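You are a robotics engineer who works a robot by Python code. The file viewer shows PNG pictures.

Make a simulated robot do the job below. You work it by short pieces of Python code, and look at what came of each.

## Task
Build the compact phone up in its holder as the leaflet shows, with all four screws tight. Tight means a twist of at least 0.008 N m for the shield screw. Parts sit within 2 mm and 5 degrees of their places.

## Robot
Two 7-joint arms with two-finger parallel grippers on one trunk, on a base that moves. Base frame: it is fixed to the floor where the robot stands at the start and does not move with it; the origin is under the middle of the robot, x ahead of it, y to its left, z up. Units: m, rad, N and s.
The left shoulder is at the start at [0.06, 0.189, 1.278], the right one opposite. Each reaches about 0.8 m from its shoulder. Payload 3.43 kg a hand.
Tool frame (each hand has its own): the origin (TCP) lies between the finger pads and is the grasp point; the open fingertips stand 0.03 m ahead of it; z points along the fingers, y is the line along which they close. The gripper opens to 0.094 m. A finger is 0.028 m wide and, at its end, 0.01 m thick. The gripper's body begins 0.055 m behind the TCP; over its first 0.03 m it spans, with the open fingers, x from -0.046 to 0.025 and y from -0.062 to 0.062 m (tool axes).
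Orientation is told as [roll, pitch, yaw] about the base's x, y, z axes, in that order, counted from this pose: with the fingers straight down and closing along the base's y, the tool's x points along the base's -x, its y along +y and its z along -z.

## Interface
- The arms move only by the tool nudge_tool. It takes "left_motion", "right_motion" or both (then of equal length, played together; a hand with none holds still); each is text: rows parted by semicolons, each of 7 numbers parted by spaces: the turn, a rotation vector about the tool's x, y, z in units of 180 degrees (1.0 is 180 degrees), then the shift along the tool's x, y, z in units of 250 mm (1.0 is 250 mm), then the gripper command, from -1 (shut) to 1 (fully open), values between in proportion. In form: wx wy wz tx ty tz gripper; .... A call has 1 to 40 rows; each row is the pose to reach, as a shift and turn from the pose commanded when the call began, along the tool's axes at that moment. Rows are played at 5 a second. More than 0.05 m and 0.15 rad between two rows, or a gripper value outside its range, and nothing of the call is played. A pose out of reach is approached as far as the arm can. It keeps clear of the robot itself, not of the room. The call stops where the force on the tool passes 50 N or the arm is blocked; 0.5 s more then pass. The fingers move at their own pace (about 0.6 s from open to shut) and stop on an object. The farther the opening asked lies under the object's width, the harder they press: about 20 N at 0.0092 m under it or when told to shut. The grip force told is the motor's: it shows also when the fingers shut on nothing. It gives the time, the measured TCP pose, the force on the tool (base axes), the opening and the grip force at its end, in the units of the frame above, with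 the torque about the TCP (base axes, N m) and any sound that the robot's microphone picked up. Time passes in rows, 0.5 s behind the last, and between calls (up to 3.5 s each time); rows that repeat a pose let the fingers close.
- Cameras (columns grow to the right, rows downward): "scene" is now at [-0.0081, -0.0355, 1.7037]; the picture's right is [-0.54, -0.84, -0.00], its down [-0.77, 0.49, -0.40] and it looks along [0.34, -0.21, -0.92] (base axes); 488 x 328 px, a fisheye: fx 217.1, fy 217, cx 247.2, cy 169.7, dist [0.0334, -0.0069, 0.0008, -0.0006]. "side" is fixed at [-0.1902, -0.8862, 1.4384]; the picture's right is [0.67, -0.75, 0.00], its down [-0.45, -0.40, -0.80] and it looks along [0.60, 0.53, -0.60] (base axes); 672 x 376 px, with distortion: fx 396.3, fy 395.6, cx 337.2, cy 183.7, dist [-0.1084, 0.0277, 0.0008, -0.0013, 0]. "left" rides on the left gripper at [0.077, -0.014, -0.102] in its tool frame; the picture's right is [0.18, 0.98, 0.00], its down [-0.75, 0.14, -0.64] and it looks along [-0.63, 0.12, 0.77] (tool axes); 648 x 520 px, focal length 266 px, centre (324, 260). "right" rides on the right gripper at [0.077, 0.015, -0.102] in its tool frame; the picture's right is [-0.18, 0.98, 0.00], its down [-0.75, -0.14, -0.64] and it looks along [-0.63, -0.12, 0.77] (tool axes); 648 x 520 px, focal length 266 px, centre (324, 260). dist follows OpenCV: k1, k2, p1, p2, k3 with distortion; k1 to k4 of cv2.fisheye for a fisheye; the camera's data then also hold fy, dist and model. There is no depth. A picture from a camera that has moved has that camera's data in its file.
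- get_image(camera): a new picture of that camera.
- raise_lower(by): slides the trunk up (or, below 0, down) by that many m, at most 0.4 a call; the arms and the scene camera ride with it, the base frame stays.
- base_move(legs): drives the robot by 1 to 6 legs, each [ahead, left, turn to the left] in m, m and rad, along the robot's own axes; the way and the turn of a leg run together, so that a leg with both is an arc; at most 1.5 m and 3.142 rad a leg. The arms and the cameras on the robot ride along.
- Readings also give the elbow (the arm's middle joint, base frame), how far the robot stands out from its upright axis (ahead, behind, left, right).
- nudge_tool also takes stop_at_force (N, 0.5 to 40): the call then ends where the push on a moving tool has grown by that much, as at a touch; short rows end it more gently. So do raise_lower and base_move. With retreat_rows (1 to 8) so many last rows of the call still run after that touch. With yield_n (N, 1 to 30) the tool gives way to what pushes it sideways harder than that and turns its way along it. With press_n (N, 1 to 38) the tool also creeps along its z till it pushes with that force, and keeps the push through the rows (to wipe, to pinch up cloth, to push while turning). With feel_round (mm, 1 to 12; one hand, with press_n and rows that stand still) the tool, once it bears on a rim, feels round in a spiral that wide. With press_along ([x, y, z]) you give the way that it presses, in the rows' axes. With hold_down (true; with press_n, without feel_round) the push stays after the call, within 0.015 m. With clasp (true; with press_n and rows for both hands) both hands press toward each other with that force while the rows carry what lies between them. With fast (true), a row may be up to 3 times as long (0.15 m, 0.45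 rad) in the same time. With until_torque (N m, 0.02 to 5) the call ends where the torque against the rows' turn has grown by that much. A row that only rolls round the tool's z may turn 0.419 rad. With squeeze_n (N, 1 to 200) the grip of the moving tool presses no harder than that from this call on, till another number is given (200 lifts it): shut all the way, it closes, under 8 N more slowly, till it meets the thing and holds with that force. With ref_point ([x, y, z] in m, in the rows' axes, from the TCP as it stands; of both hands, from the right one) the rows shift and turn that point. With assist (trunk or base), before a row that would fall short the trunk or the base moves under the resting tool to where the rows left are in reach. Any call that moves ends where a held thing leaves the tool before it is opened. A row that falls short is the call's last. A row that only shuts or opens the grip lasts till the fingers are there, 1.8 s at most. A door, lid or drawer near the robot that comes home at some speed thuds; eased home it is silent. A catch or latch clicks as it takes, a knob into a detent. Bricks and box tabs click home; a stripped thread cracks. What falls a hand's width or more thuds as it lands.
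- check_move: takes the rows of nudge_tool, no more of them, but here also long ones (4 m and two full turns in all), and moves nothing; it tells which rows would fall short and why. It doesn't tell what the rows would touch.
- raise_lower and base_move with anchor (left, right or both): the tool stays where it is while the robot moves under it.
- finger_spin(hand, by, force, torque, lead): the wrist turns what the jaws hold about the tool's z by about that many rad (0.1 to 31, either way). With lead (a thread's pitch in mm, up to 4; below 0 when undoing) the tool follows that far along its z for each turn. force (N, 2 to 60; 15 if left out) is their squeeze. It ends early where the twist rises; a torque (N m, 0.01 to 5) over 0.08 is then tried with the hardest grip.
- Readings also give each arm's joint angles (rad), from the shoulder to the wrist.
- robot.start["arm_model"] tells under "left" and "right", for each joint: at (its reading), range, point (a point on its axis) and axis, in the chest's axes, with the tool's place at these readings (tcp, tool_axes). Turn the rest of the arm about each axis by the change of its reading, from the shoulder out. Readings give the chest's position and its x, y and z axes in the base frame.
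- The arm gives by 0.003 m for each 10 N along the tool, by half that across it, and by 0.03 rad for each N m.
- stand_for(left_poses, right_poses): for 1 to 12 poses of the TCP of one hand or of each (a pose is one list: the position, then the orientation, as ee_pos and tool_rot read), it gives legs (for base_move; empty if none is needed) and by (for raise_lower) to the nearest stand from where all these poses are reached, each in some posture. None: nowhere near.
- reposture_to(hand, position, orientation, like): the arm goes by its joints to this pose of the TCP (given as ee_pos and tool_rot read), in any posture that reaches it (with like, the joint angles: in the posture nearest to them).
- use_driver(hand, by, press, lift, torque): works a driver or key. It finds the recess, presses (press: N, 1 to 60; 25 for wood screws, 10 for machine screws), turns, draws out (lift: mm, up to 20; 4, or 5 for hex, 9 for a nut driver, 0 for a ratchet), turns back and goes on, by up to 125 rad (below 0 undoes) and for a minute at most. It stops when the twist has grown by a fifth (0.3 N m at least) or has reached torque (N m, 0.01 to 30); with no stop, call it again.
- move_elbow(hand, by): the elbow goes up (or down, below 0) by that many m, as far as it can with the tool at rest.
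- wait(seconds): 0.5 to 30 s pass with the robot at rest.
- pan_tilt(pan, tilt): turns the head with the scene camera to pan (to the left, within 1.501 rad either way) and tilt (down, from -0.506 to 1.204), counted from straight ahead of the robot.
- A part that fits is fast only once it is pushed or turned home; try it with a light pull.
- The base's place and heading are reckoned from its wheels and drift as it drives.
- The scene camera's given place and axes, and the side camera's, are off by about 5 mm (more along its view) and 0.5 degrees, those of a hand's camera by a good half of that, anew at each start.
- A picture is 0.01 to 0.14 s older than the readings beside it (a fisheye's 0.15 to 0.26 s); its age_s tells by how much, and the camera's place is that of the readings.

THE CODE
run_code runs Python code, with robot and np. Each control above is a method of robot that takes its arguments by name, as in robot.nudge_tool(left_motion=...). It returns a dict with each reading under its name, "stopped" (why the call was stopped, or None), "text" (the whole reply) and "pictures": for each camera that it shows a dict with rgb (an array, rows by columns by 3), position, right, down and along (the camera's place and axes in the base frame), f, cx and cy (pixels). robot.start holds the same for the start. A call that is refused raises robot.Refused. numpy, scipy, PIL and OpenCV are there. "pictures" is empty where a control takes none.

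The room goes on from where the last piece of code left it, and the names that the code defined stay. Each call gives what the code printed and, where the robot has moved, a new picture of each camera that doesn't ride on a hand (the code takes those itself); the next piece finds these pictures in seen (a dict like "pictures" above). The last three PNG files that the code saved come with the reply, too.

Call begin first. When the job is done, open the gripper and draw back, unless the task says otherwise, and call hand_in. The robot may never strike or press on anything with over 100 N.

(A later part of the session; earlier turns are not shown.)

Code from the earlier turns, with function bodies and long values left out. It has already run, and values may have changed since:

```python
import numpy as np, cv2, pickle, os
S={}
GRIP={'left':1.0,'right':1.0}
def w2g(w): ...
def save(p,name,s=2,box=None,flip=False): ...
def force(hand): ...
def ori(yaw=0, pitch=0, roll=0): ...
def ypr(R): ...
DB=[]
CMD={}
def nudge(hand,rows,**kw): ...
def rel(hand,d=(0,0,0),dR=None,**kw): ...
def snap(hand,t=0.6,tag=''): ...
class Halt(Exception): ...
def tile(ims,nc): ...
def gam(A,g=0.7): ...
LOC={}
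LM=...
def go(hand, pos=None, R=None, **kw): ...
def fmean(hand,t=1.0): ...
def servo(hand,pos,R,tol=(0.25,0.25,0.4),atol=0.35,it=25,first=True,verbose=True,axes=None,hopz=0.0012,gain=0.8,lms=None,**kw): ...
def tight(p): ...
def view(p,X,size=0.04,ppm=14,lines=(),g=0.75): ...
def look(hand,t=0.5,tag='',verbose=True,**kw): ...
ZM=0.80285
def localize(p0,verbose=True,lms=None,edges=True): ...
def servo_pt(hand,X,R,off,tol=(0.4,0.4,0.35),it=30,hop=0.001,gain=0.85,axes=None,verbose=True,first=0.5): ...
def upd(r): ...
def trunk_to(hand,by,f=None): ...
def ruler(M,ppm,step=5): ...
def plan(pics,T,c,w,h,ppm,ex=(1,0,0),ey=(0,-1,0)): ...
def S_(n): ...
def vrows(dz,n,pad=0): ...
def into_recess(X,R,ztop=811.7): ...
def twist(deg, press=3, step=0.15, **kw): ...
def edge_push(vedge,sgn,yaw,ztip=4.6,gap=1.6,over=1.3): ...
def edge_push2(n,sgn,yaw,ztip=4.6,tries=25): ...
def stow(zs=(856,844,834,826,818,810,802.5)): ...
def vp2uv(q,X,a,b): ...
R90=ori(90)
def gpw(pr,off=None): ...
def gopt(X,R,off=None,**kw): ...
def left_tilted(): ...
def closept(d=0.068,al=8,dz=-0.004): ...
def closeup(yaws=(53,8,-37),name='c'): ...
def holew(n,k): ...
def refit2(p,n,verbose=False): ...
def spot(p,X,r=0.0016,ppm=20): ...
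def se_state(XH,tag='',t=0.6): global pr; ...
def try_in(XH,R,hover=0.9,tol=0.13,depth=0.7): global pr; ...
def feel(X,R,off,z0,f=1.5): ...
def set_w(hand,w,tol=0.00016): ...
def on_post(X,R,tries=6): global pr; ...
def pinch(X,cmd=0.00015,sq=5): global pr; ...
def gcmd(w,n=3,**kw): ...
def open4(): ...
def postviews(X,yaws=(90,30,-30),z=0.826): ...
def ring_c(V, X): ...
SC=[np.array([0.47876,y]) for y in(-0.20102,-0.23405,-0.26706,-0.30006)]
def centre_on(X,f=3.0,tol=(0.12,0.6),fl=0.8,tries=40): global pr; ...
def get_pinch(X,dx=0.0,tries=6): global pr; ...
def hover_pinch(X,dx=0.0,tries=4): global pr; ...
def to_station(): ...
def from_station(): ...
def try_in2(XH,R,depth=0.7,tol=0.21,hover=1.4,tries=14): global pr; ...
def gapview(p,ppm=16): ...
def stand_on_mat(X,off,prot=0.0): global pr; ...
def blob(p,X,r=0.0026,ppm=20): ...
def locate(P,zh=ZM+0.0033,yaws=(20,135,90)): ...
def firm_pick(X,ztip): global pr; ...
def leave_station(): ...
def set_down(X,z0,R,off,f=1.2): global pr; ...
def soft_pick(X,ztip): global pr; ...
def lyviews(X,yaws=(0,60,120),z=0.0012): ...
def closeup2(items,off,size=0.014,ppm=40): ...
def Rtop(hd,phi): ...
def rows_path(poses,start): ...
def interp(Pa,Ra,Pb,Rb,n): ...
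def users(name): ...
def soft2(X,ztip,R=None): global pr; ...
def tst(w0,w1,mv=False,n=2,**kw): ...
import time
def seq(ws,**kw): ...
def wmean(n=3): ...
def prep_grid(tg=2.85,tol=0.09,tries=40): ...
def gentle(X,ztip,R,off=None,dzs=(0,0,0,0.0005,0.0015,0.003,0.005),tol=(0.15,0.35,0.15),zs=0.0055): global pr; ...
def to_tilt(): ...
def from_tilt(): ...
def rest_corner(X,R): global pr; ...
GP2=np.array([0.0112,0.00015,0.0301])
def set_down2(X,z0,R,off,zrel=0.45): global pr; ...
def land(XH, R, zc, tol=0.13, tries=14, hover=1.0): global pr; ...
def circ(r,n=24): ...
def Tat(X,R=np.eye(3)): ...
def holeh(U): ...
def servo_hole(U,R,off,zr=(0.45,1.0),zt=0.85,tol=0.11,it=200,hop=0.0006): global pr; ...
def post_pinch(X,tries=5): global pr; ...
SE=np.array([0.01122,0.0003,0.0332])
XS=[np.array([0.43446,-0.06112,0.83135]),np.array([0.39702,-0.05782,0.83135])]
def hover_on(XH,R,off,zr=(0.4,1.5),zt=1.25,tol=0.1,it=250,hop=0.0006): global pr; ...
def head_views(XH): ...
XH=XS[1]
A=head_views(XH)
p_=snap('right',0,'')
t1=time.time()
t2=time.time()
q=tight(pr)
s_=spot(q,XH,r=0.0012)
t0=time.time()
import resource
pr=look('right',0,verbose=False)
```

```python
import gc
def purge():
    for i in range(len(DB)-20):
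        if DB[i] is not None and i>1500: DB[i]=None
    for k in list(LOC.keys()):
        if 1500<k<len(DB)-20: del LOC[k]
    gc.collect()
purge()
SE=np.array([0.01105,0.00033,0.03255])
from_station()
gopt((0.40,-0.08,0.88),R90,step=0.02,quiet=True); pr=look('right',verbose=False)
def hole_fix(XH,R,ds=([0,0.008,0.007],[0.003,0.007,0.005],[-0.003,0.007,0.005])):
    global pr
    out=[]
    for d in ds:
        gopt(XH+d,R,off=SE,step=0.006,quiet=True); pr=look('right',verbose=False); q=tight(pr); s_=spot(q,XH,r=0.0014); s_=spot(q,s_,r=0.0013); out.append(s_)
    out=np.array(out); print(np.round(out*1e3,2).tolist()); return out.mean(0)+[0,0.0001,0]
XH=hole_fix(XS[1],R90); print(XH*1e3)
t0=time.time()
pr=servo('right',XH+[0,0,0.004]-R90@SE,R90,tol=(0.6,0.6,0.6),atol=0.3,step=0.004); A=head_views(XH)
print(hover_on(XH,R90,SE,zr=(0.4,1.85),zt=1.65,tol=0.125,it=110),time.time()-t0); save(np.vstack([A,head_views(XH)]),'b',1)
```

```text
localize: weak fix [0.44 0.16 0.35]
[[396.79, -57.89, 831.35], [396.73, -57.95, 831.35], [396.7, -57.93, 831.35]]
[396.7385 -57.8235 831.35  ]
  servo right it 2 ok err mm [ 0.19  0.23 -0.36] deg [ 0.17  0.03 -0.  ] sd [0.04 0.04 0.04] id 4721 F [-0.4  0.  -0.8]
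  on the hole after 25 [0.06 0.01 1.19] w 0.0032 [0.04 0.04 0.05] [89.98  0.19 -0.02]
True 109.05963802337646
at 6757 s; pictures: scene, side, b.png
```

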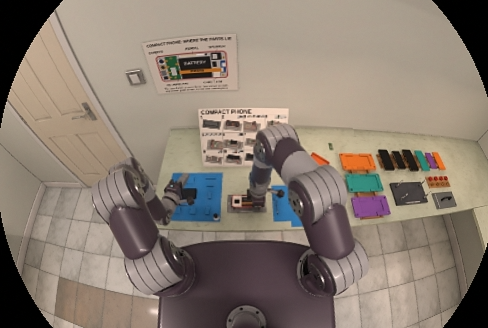

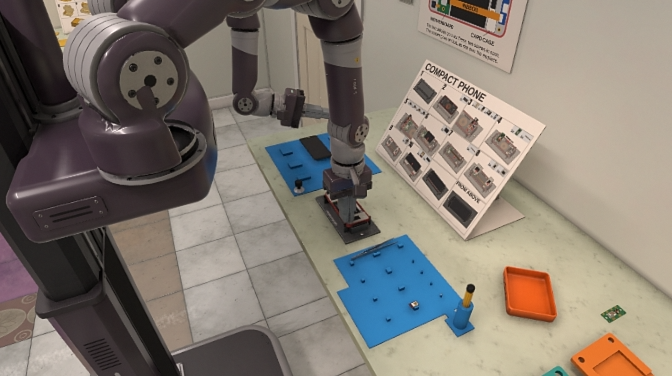

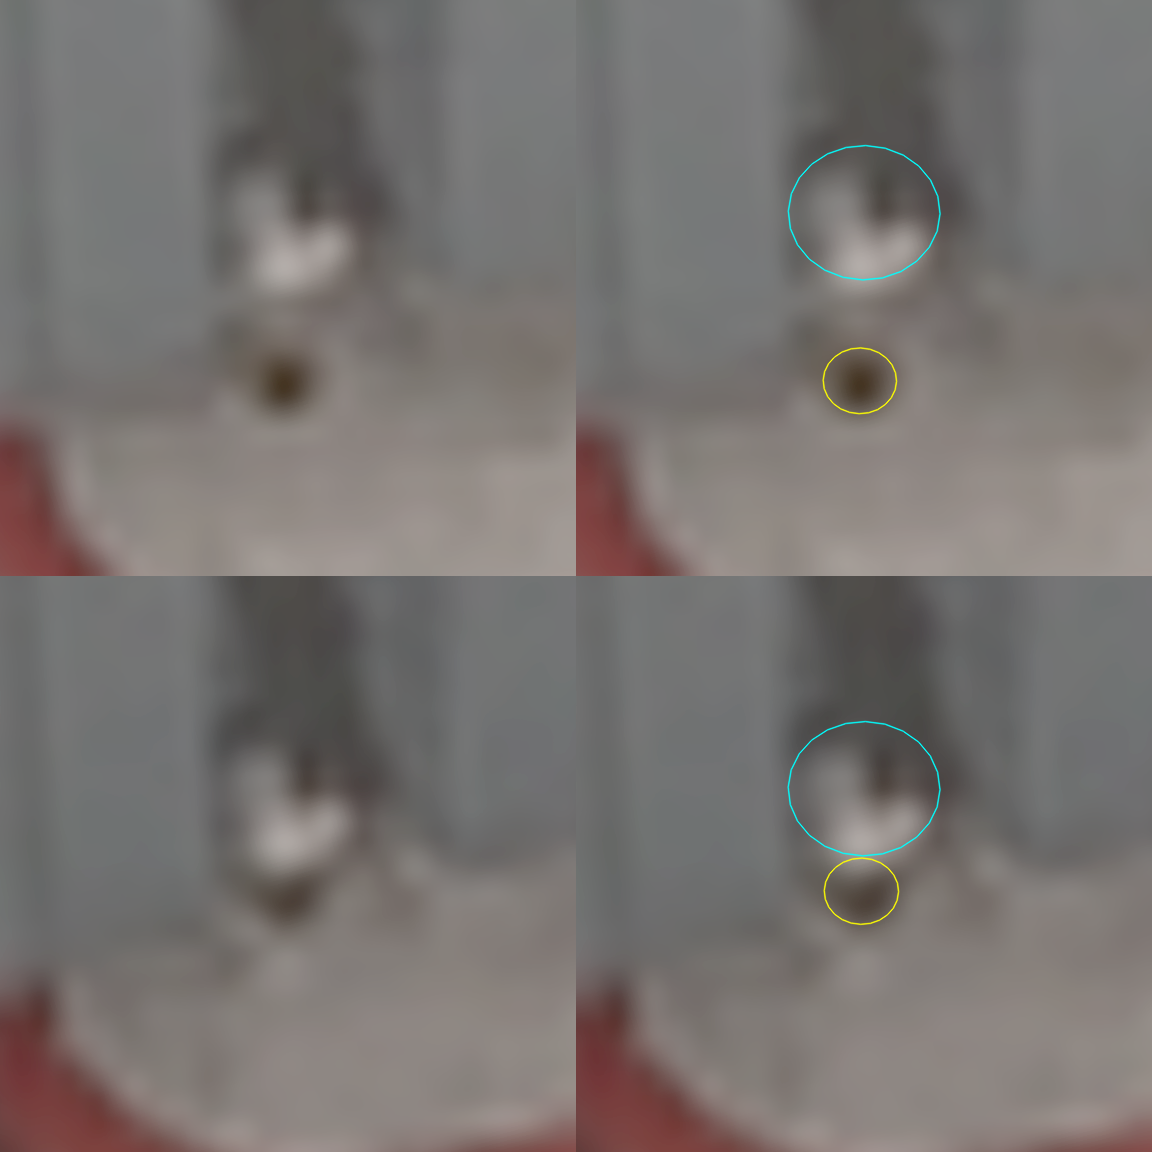

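```python
def drop(XH):
    global pr
    r=nudge('right',[np.r_[np.zeros(6),w2g(0.010)]]); print(r['stopped'],S['right_gripper_width'],force('right'))
    pr=look('right',verbose=False); A=view(pr,XH+[0,0,0.001],0.014,40,g=0.6)
    trunk_to('right',0.008); gcmd(0.03,2); pr=look('right',verbose=False)
    B=view(pr,XH+[0,0,0.001],0.014,40,g=0.7); C=view(pr,XH+[0,0,0.001],0.014,40,lines=[(Tat(XH),circ(0.00078),(255,255,0)),(Tat(XH+[0,0,0.0023]),circ(0.00155),(0,255,255))],g=0.7)
    save(np.hstack([A,B,C]),'b',1)
drop(XH)
```

```text
None 0.0099 [-0.8532 -0.0446  0.9   ]
at 6760 s; pictures: scene, side, b.png
```

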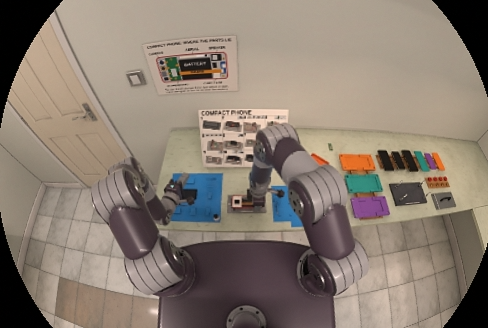

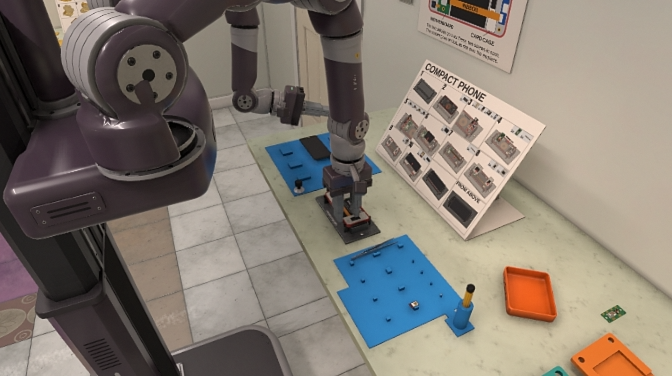

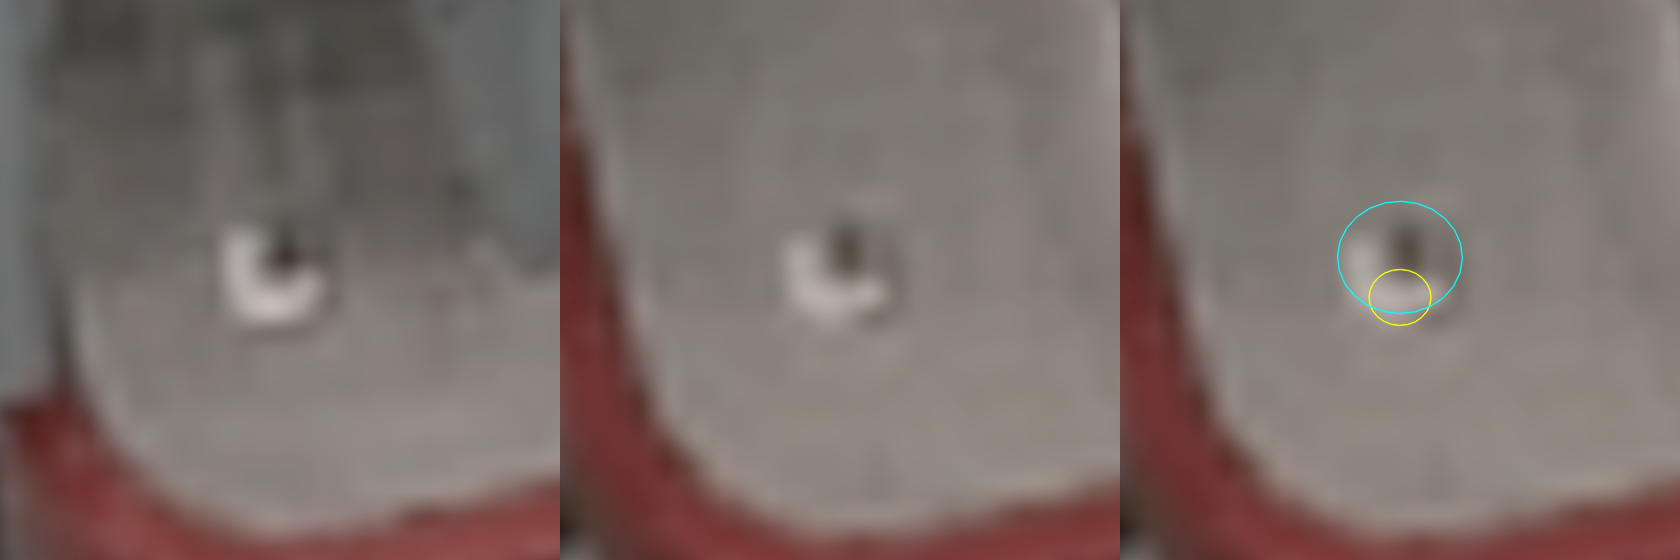

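```python
def post_pinch(X,R,tries=4):
    global pr
    ax=np.c_[R[:,1],R[:,0],[0,0,1]]
    for k in range(tries):
        gopt(np.r_[X,0.818],R,step=0.004,quiet=True); seq([0],squeeze_n=200); w=seq([10]); pr=look('right',0,verbose=False)
        pr=servo('right',np.r_[X,0.8135]-R@GP2,R,tol=(0.6,0.6,0.6),atol=0.2,verbose=False)
        pr=servo_pt('right',np.r_[X,0.81115],R,GP2,tol=(0.19,0.7,0.14),it=120,hop=0.0008,first=0,axes=ax)
        e=(gpw(pr,GP2)-np.r_[X,0.81115])*1e3
        if abs(e[2])>0.15: continue
        nudge('right',[np.r_[np.zeros(6),w2g(0.0028)]]); F=fmean('right',0.8); pr=look('right',0,verbose=False); e=ax.T@(gpw(pr,GP2)-np.r_[X,0.811])*1e3; w=S['right_gripper_width']
        print('  pinch',np.round(e,2),np.round(ax.T@F,2),'w',w,'gf',S['right_gripper_force'])
        if 0.0025<w<0.0034 and S['right_gripper_force']>1: return True
        seq([10]); pr=look('right',0,verbose=False)
    return False
R45=ori(45); X4=np.array(SC[3][:2])
rel('right',[0,0,0.03],quiet=True); gopt((0.44,-0.22,0.88),R45,step=0.025,quiet=True); pr=look('right',verbose=False)
gopt(np.r_[X4+[0.005,0.005],0.86],R45,step=0.012,quiet=True,stop_at_force=4); gopt(np.r_[X4+[0.005,0.005],0.826],R45,step=0.005,quiet=True,stop_at_force=3); pr=look('right',verbose=False)
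save(np.hstack([cv2.resize(pr['rgb'],(560,450)),ruler(gam(plan([tight(pr)],np.eye(4),(*(X4*1e3),811.4),10,10,45,ex=(0,-1,0),ey=(-1,0,0))),45,1)]),'c',1)
t0=time.time(); ok=post_pinch(X4,R45); print(ok,time.time()-t0)
save(view(pr,gpw(pr),0.016,36),'b',1)
```

```text
servo_pt it 6 ok err [-0.08 -0.28  0.07] F [ 0.2 -0.5  0.6]
  pinch [-0.32 -0.34 -0.04] [0.18 0.5  1.39] w 0.003 gf 2.0
True 34.77925491333008
at 6785 s; pictures: scene, side, c.png, b.png
```

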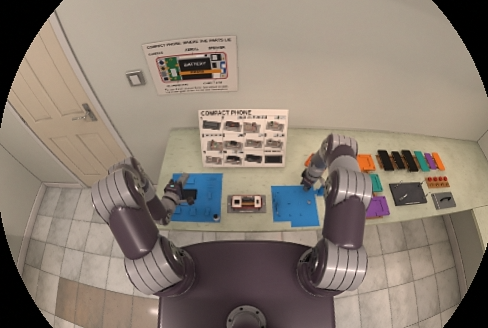

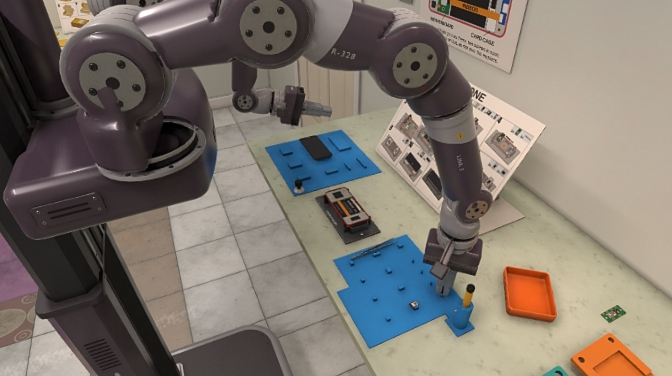

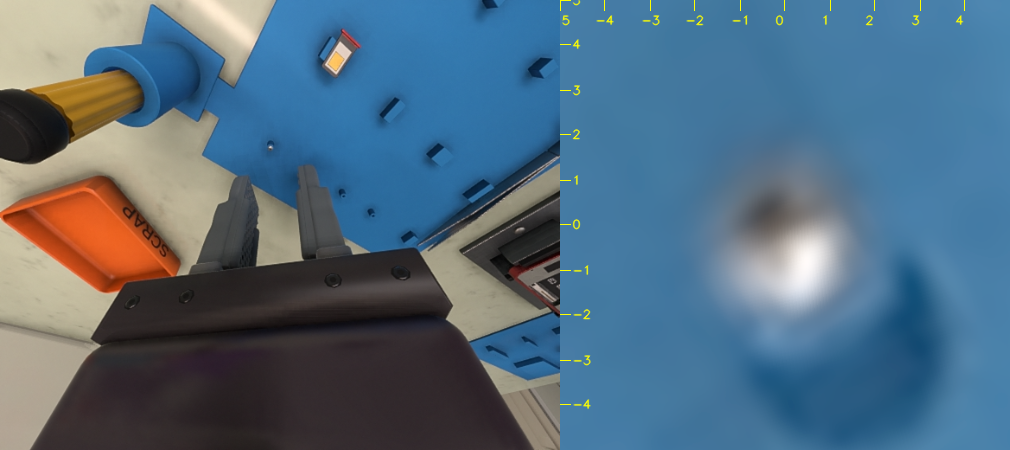

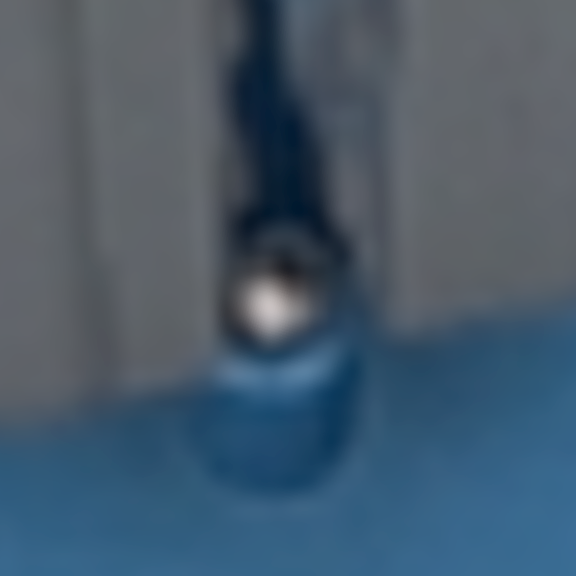

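```python
A=view(pr,gpw(pr),0.016,36)
r=trunk_to('right',0.009); pr=look('right',verbose=False); B=view(pr,gpw(pr),0.016,36); print(r['stopped'],S['right_gripper_width'],S['right_gripper_force'],np.round((gpw(pr,GP2)-np.r_[X4,0.811])*1e3,2))
upd(robot.wait(seconds=6)); pr=look('right',verbose=False); print(S['right_gripper_width'],S['right_gripper_force'])
save(np.hstack([A,B,view(pr,gpw(pr),0.016,36)]),'b',1)
if S['right_gripper_width']>0.0027 and S['right_gripper_force']>1:
    rel('right',[-0.03,0.03,0.01],quiet=True,step=0.005); gopt((0.44,-0.26,0.86),R45,step=0.008,quiet=True); to_station(); CU=closeup(); print(S['right_gripper_width'],S['right_gripper_force'])
```

```text
>> stopped: the held thing left the tool; the commanded pose is now the measured one
the held thing left the tool; the commanded pose is now the measured one 0.003 2.1 [0.26 0.22 0.12]
0.003 1.9
[array([0.1 , 0.11, 0.07]), array([0.1 , 0.11, 0.1 ]), array([0.13, 0.14, 0.07])] [0.09 0.09 0.09]
0.002 0.1
at 6818 s; pictures: scene, side, b.png, c.png
```

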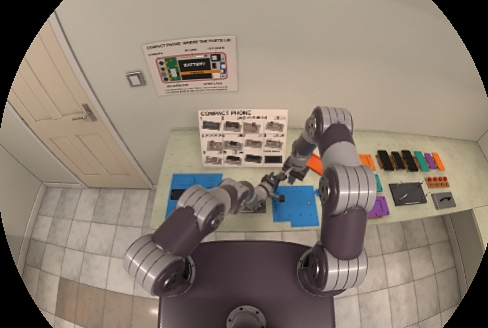

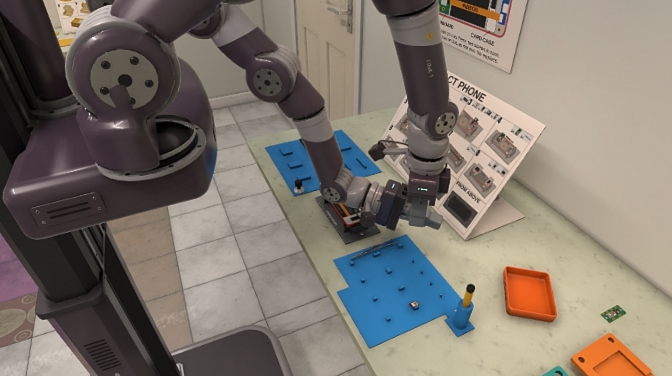

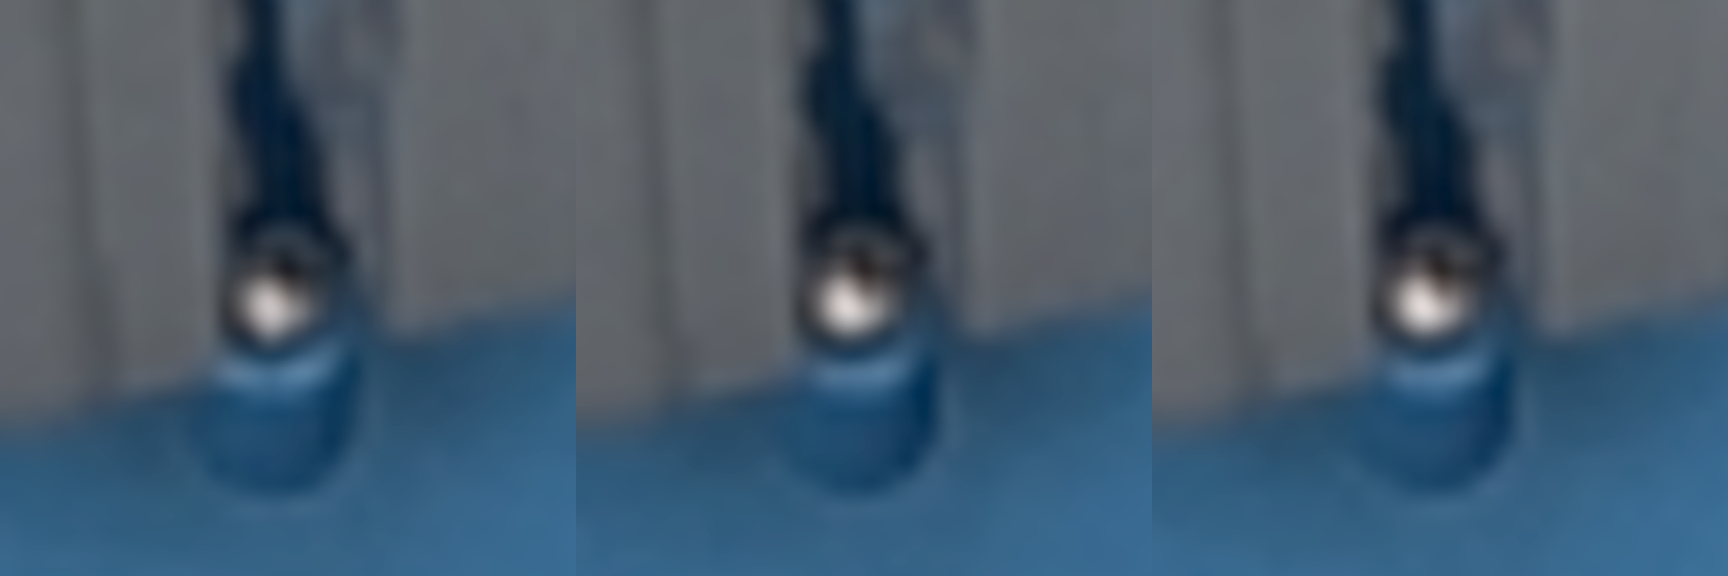

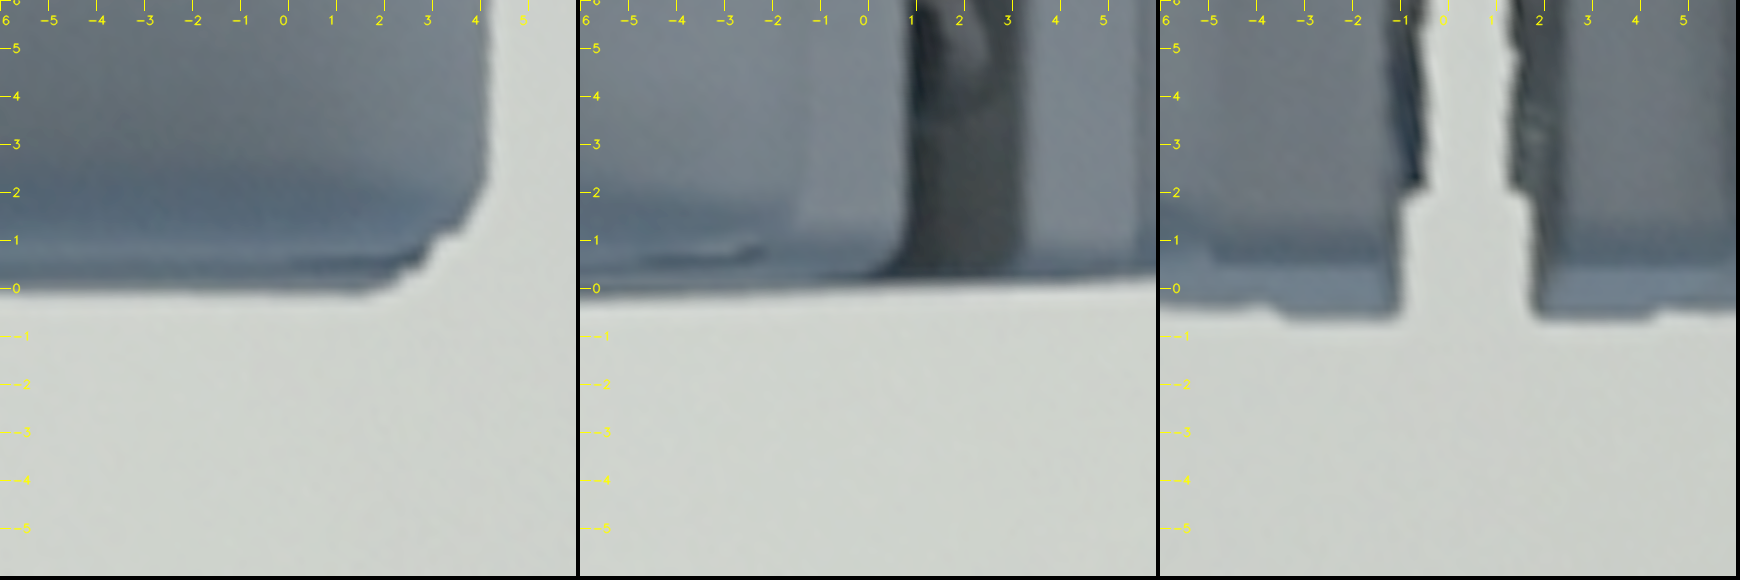

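```python
from_station()
gopt((0.46,-0.27,0.87),R45,step=0.02,grip=w2g(0.04),quiet=True); pr=look('right',verbose=False)
gopt(np.r_[X4+[0.005,0.005],0.83],R45,step=0.008,quiet=True,stop_at_force=4); pr=look('right',verbose=False)
save(np.hstack([cv2.resize(pr['rgb'],(972,780)),cv2.resize(ruler(gam(plan([tight(pr)],np.eye(4),(*(X4*1e3),811.4),10,10,45,ex=(0,-1,0),ey=(-1,0,0))),45,1),(780,780))]),'c',1)
```

```text
localize: weak fix [0.39 0.16 0.31]
at 6832 s; pictures: scene, side, c.png
```

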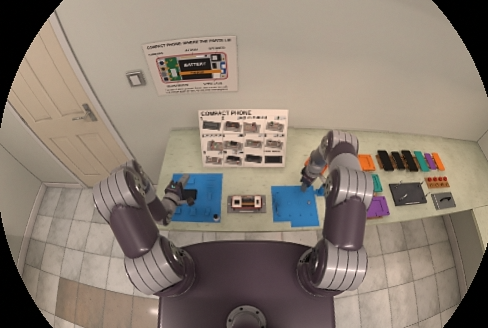

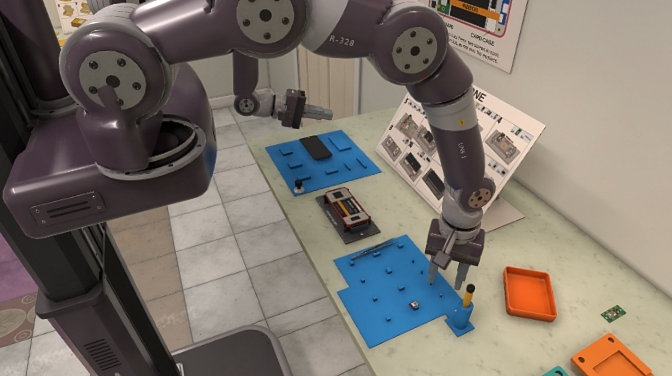

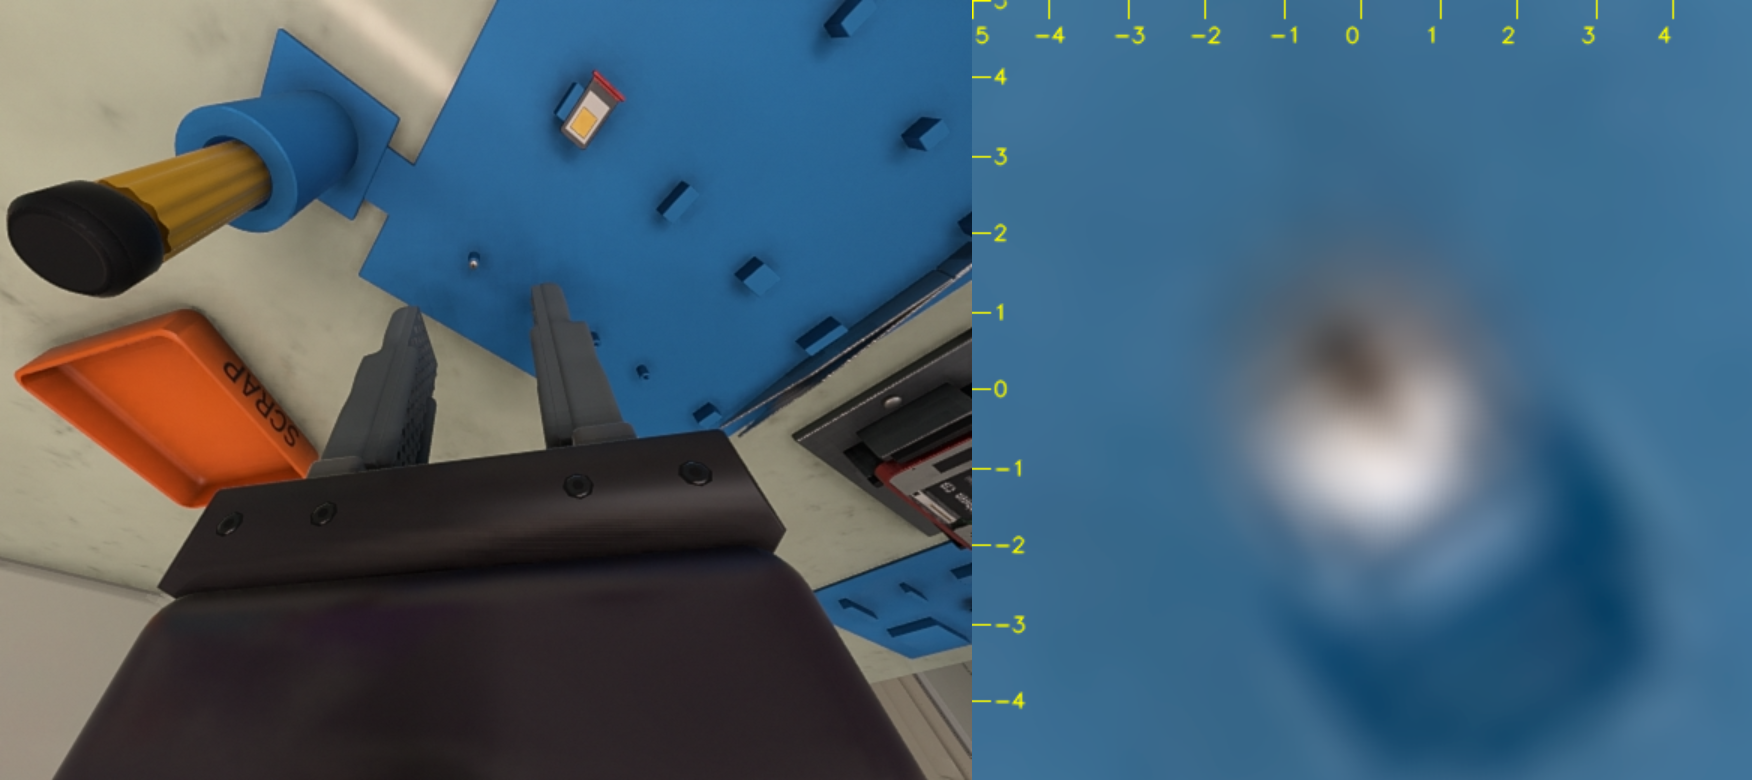

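```python
t0=time.time(); ok=post_pinch(X4,R45); print(ok,time.time()-t0)
ax=np.c_[R45[:,1],R45[:,0],[0,0,1]]
A=view(pr,gpw(pr),0.016,36)
if ok:
    for k in range(3):
        e=ax.T@(gpw(pr,GP2)-np.r_[X4,0.811])*1e3; F=ax.T@fmean('right',0.8)
        if e[2]>5: break
        if abs(e[0]+0.1)>0.45 or np.hypot(*F[:2])>1.0: print('not centred',e,F); break
        r=trunk_to('right',0.009); pr=look('right',verbose=False); print(r['stopped'],S['right_gripper_width'],S['right_gripper_force'],np.round(ax.T@(gpw(pr,GP2)-np.r_[X4,0.811])*1e3,2))
save(np.hstack([A,view(pr,gpw(pr),0.016,36)]),'b',1)
```

```text
servo_pt it 5 ok err [-0.15 -0.19  0.11] F [0.1 0.  0.3]
  pinch [0.26 0.38 0.22] [-0.32 -0.03 -0.16] w 0.0029 gf 1.6
True 43.00002408027649
None 0.0019 0.1 [0.92 0.47 8.81]
at 6853 s; pictures: scene, side, b.png
```

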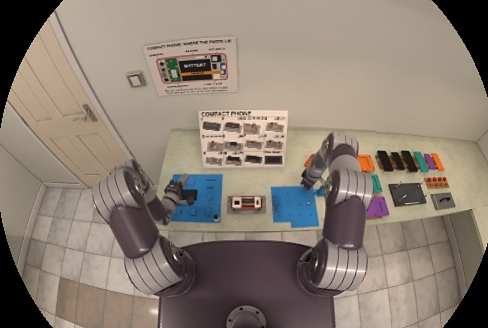

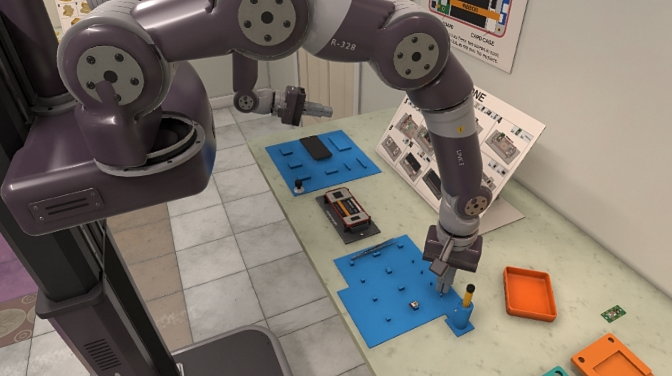

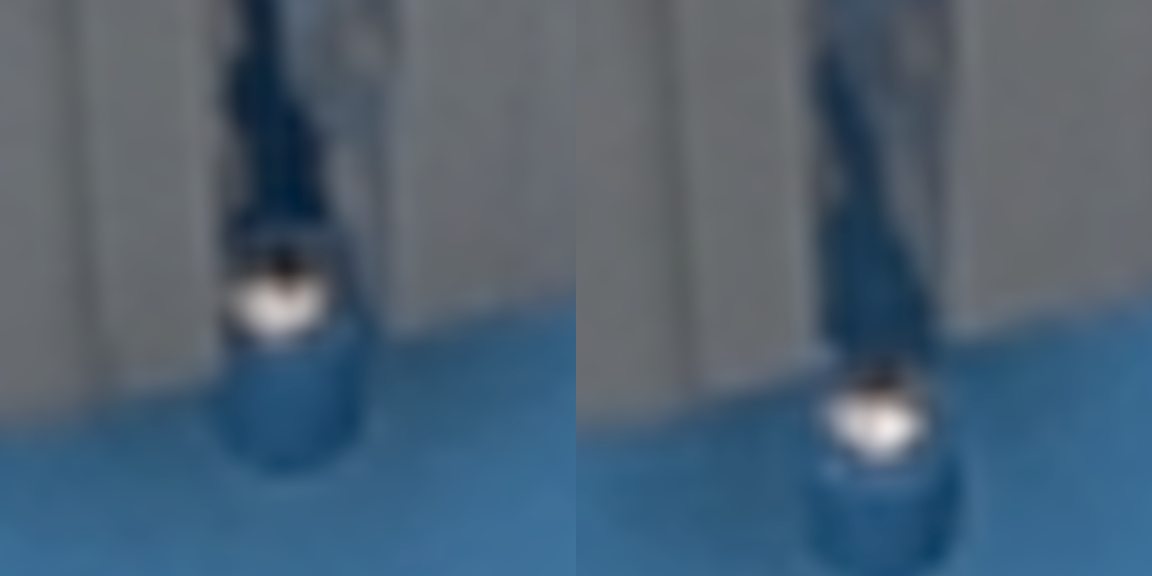

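```python
t0=time.time(); got=False
for att in range(6):
    if not post_pinch(X4,R45,tries=2): continue
    A=view(pr,gpw(pr),0.016,36); lifted=False
    for k in range(3):
        e=ax.T@(gpw(pr,GP2)-np.r_[X4,0.811])*1e3; F=ax.T@fmean('right',0.8)
        if abs(e[0]+0.12)>0.27 or abs(e[1])>0.75 or e[2]>0.3 or np.hypot(*F[:2])>0.9: print('  not centred',np.round(e,2),np.round(F,2)); break
        r=trunk_to('right',0.007); pr=look('right',verbose=False); e=ax.T@(gpw(pr,GP2)-np.r_[X4,0.811])*1e3; print(' ',r['stopped'],S['right_gripper_width'],S['right_gripper_force'],np.round(e,2))
        if e[2]>4.5: lifted=True; break
        if S['right_gripper_force']<0.8: break
    if lifted:
        got=S['right_gripper_width']>0.0026 and S['right_gripper_force']>0.9; break
    seq([10]); pr=look('right',0,verbose=False)
    if time.time()-t0>240: break
print(got,time.time()-t0)
save(np.hstack([A,view(pr,gpw(pr),0.016,36)]),'b',1)
```

```text
servo_pt it 9 ok err [-0.11  0.16  0.05] F [ 0.2 -0.7  0.1]
  pinch [ 0.15 -0.38 -0.44] [-0.17 -0.03 -0.01] w 0.0046 gf 5.4
  servo_pt it 25 ok err [-0.54 -0.42  0.07] F [-0.1  0.1  0.7]
  pinch [-0.5   0.87  2.04] [0.2  0.51 5.6 ] w 0.002 gf 0.1
  servo_pt it 4 ok err [-0.35 -0.24  0.08] F [-0.3  1.   0. ]
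  pinch [ 0.53  0.1  -0.08] [-0.4   0.45  0.67] w 0.0019 gf 0.1
  servo_pt it 16 ok err [-0.23 -0.32 -0.02] F [-0.1 -0.5 -0.2]
  pinch [0.06 0.34 0.25] [-0.04 -0.19 -0.38] w 0.0018 gf 0.0
  servo_pt it 22 ok err [0.34 0.24 0.1 ] F [-0.1 -0.3  0.6]
  pinch [-0.47  0.11 -0.01] [-0.35  0.05  1.79] w 0.0022 gf 0.3
  servo_pt it 12 ok err [-0.15  0.03 -0.03] F [ 0.7 -0.1 -0.6]
  pinch [-0.7   0.06 -0.07] [ 1.27 -0.93  1.13] w 0.0017 gf 0.1
  servo_pt it 7 ok err [ 0.01 -0.24  0.02] F [ 0.   0.  -0.4]
  pinch [-0.04  0.13 -0.09] [-0.02  0.38  0.57] w 0.0021 gf 0.0
  servo_pt it 9 ok err [0.21 0.24 0.07] F [-0.5 -0.2 -0.2]
  pinch [ 0.28 -0.35  0.04] [0.12 0.07 0.85] w 0.002 gf 0.0
  servo_pt it 16 ok err [-0.09 -0.17 -0.03] F [-0.4  1.   0.9]
  pinch [ 0.49 -0.02  0.95] [-0.25 -0.09  0.04] w 0.0021 gf 0.0
  servo_pt it 5 ok err [ 0.16 -0.09  0.13] F [-0.2 -0.4 -0.5]
  pinch [ 0.02 -0.09  0.38] [-0.44  0.01 -0.17] w 0.0019 gf 0.2
  servo_pt it 9 ok err [-0.42 -0.46  0.08] F [-0.5 -0.6  0. ]
  pinch [-0.41  0.06  0.1 ] [-0.22 -0.24 -0.08] w 0.0019 gf 0.0
  servo_pt it 9 ok err [-0.08 -0.29  0.02] F [0.2 0.3 0.3]
  pinch [ 0.05  0.33 -0.05] [-0.11  0.15  0.13] w 0.0021 gf 0.1
False 595.9970324039459
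at 7059 s; pictures: scene, side, b.png
```

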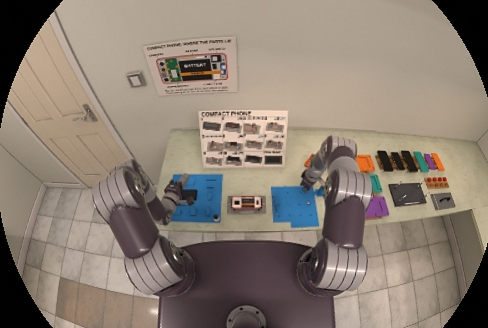

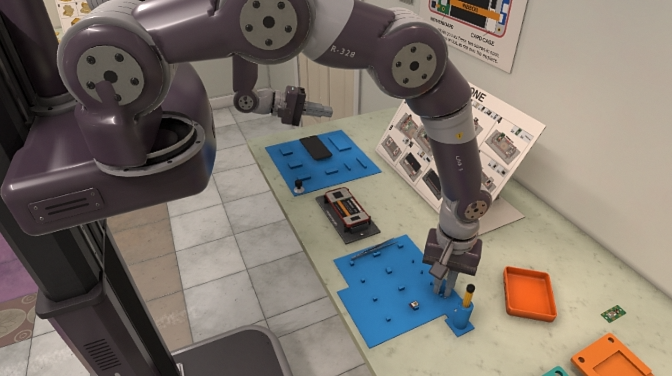

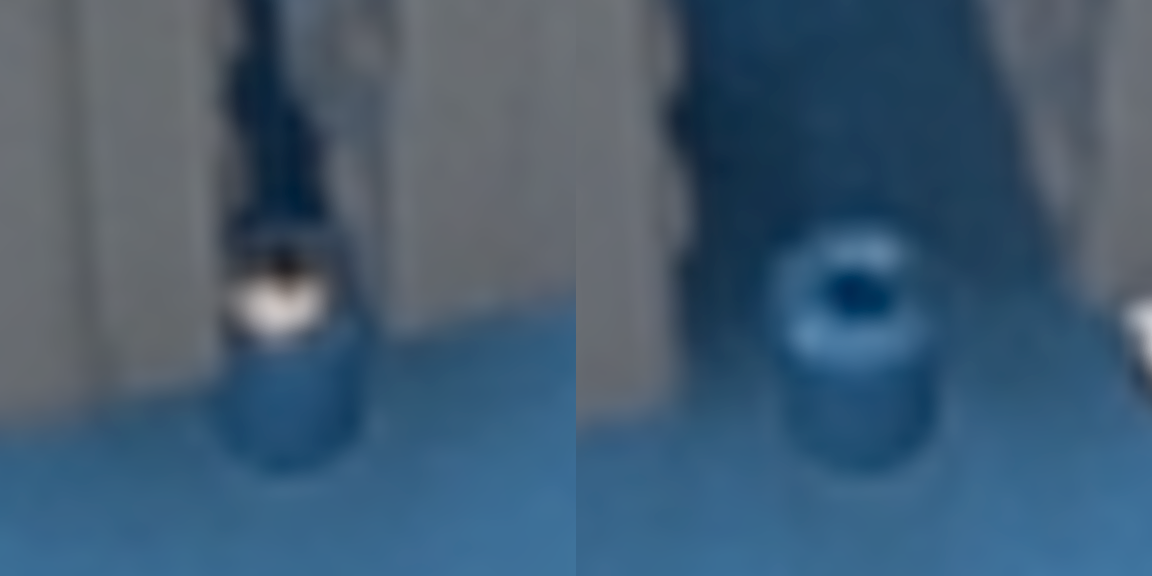

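```python
purge()
rel('right',[0,0,0.015],quiet=True,step=0.004); gcmd(0.04,2); pr=look('right',verbose=False)
A=ruler(gam(plan([tight(pr)],np.eye(4),(*(X4*1e3),804),40,40,20,ex=(0,-1,0),ey=(-1,0,0))),20,5)
save(A,'b',1); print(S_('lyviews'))
```

```text
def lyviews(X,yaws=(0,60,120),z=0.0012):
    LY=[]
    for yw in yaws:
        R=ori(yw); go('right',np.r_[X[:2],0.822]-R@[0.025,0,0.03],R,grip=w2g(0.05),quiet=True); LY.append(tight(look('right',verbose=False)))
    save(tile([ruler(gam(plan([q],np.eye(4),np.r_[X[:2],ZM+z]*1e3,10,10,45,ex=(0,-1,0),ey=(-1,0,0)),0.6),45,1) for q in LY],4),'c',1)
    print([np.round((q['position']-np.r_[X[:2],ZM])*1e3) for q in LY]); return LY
at 7062 s; pictures: scene, side, b.png
```

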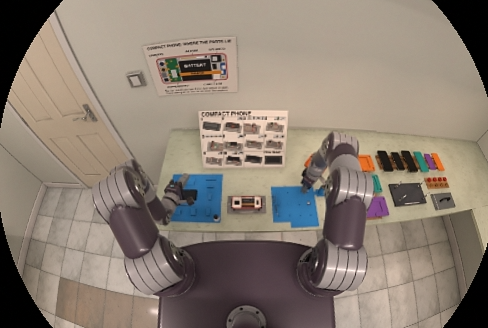

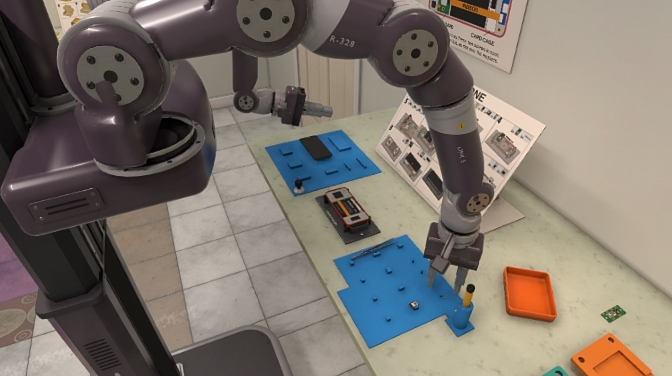

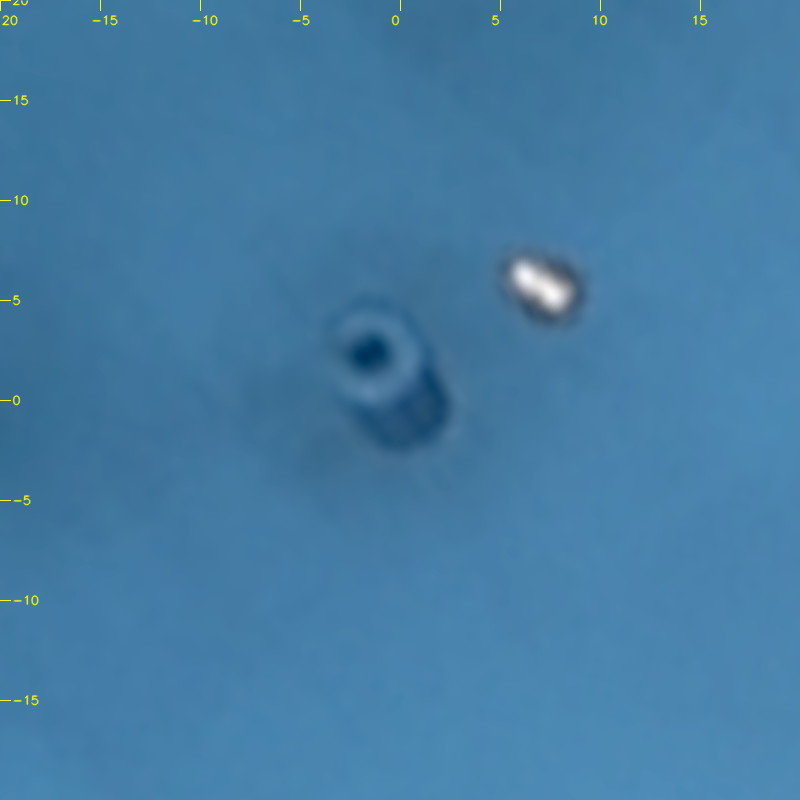

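```python
XM=np.array([0.4843,-0.307])
def lyviews2(X,yaws,zt=0.84,z=0.0012):
    LY=[]
    for yw in yaws:
        R=ori(yw); go('right',np.r_[X[:2],zt]-R@[0.012,0,0.03],R,grip=w2g(0.05),quiet=True,stop_at_force=5); LY.append(tight(look('right',verbose=False)))
    save(tile([ruler(gam(plan([q],np.eye(4),np.r_[X[:2],ZM+z]*1e3,10,10,45,ex=(0,-1,0),ey=(-1,0,0)),0.8),45,1) for q in LY],4),'c',1)
    print([np.round((q['position']-np.r_[X[:2],ZM])*1e3) for q in LY]); return LY
rel('right',[0,0,0.014],quiet=True); LY=lyviews2(XM,(45,100,-10,-70))
```

```text
[array([-59., -36., 169.]), array([ -7., -68., 172.]), array([-61.,  29., 170.]), array([ -6.,  68., 170.])]
at 7074 s; pictures: scene, side, c.png
```

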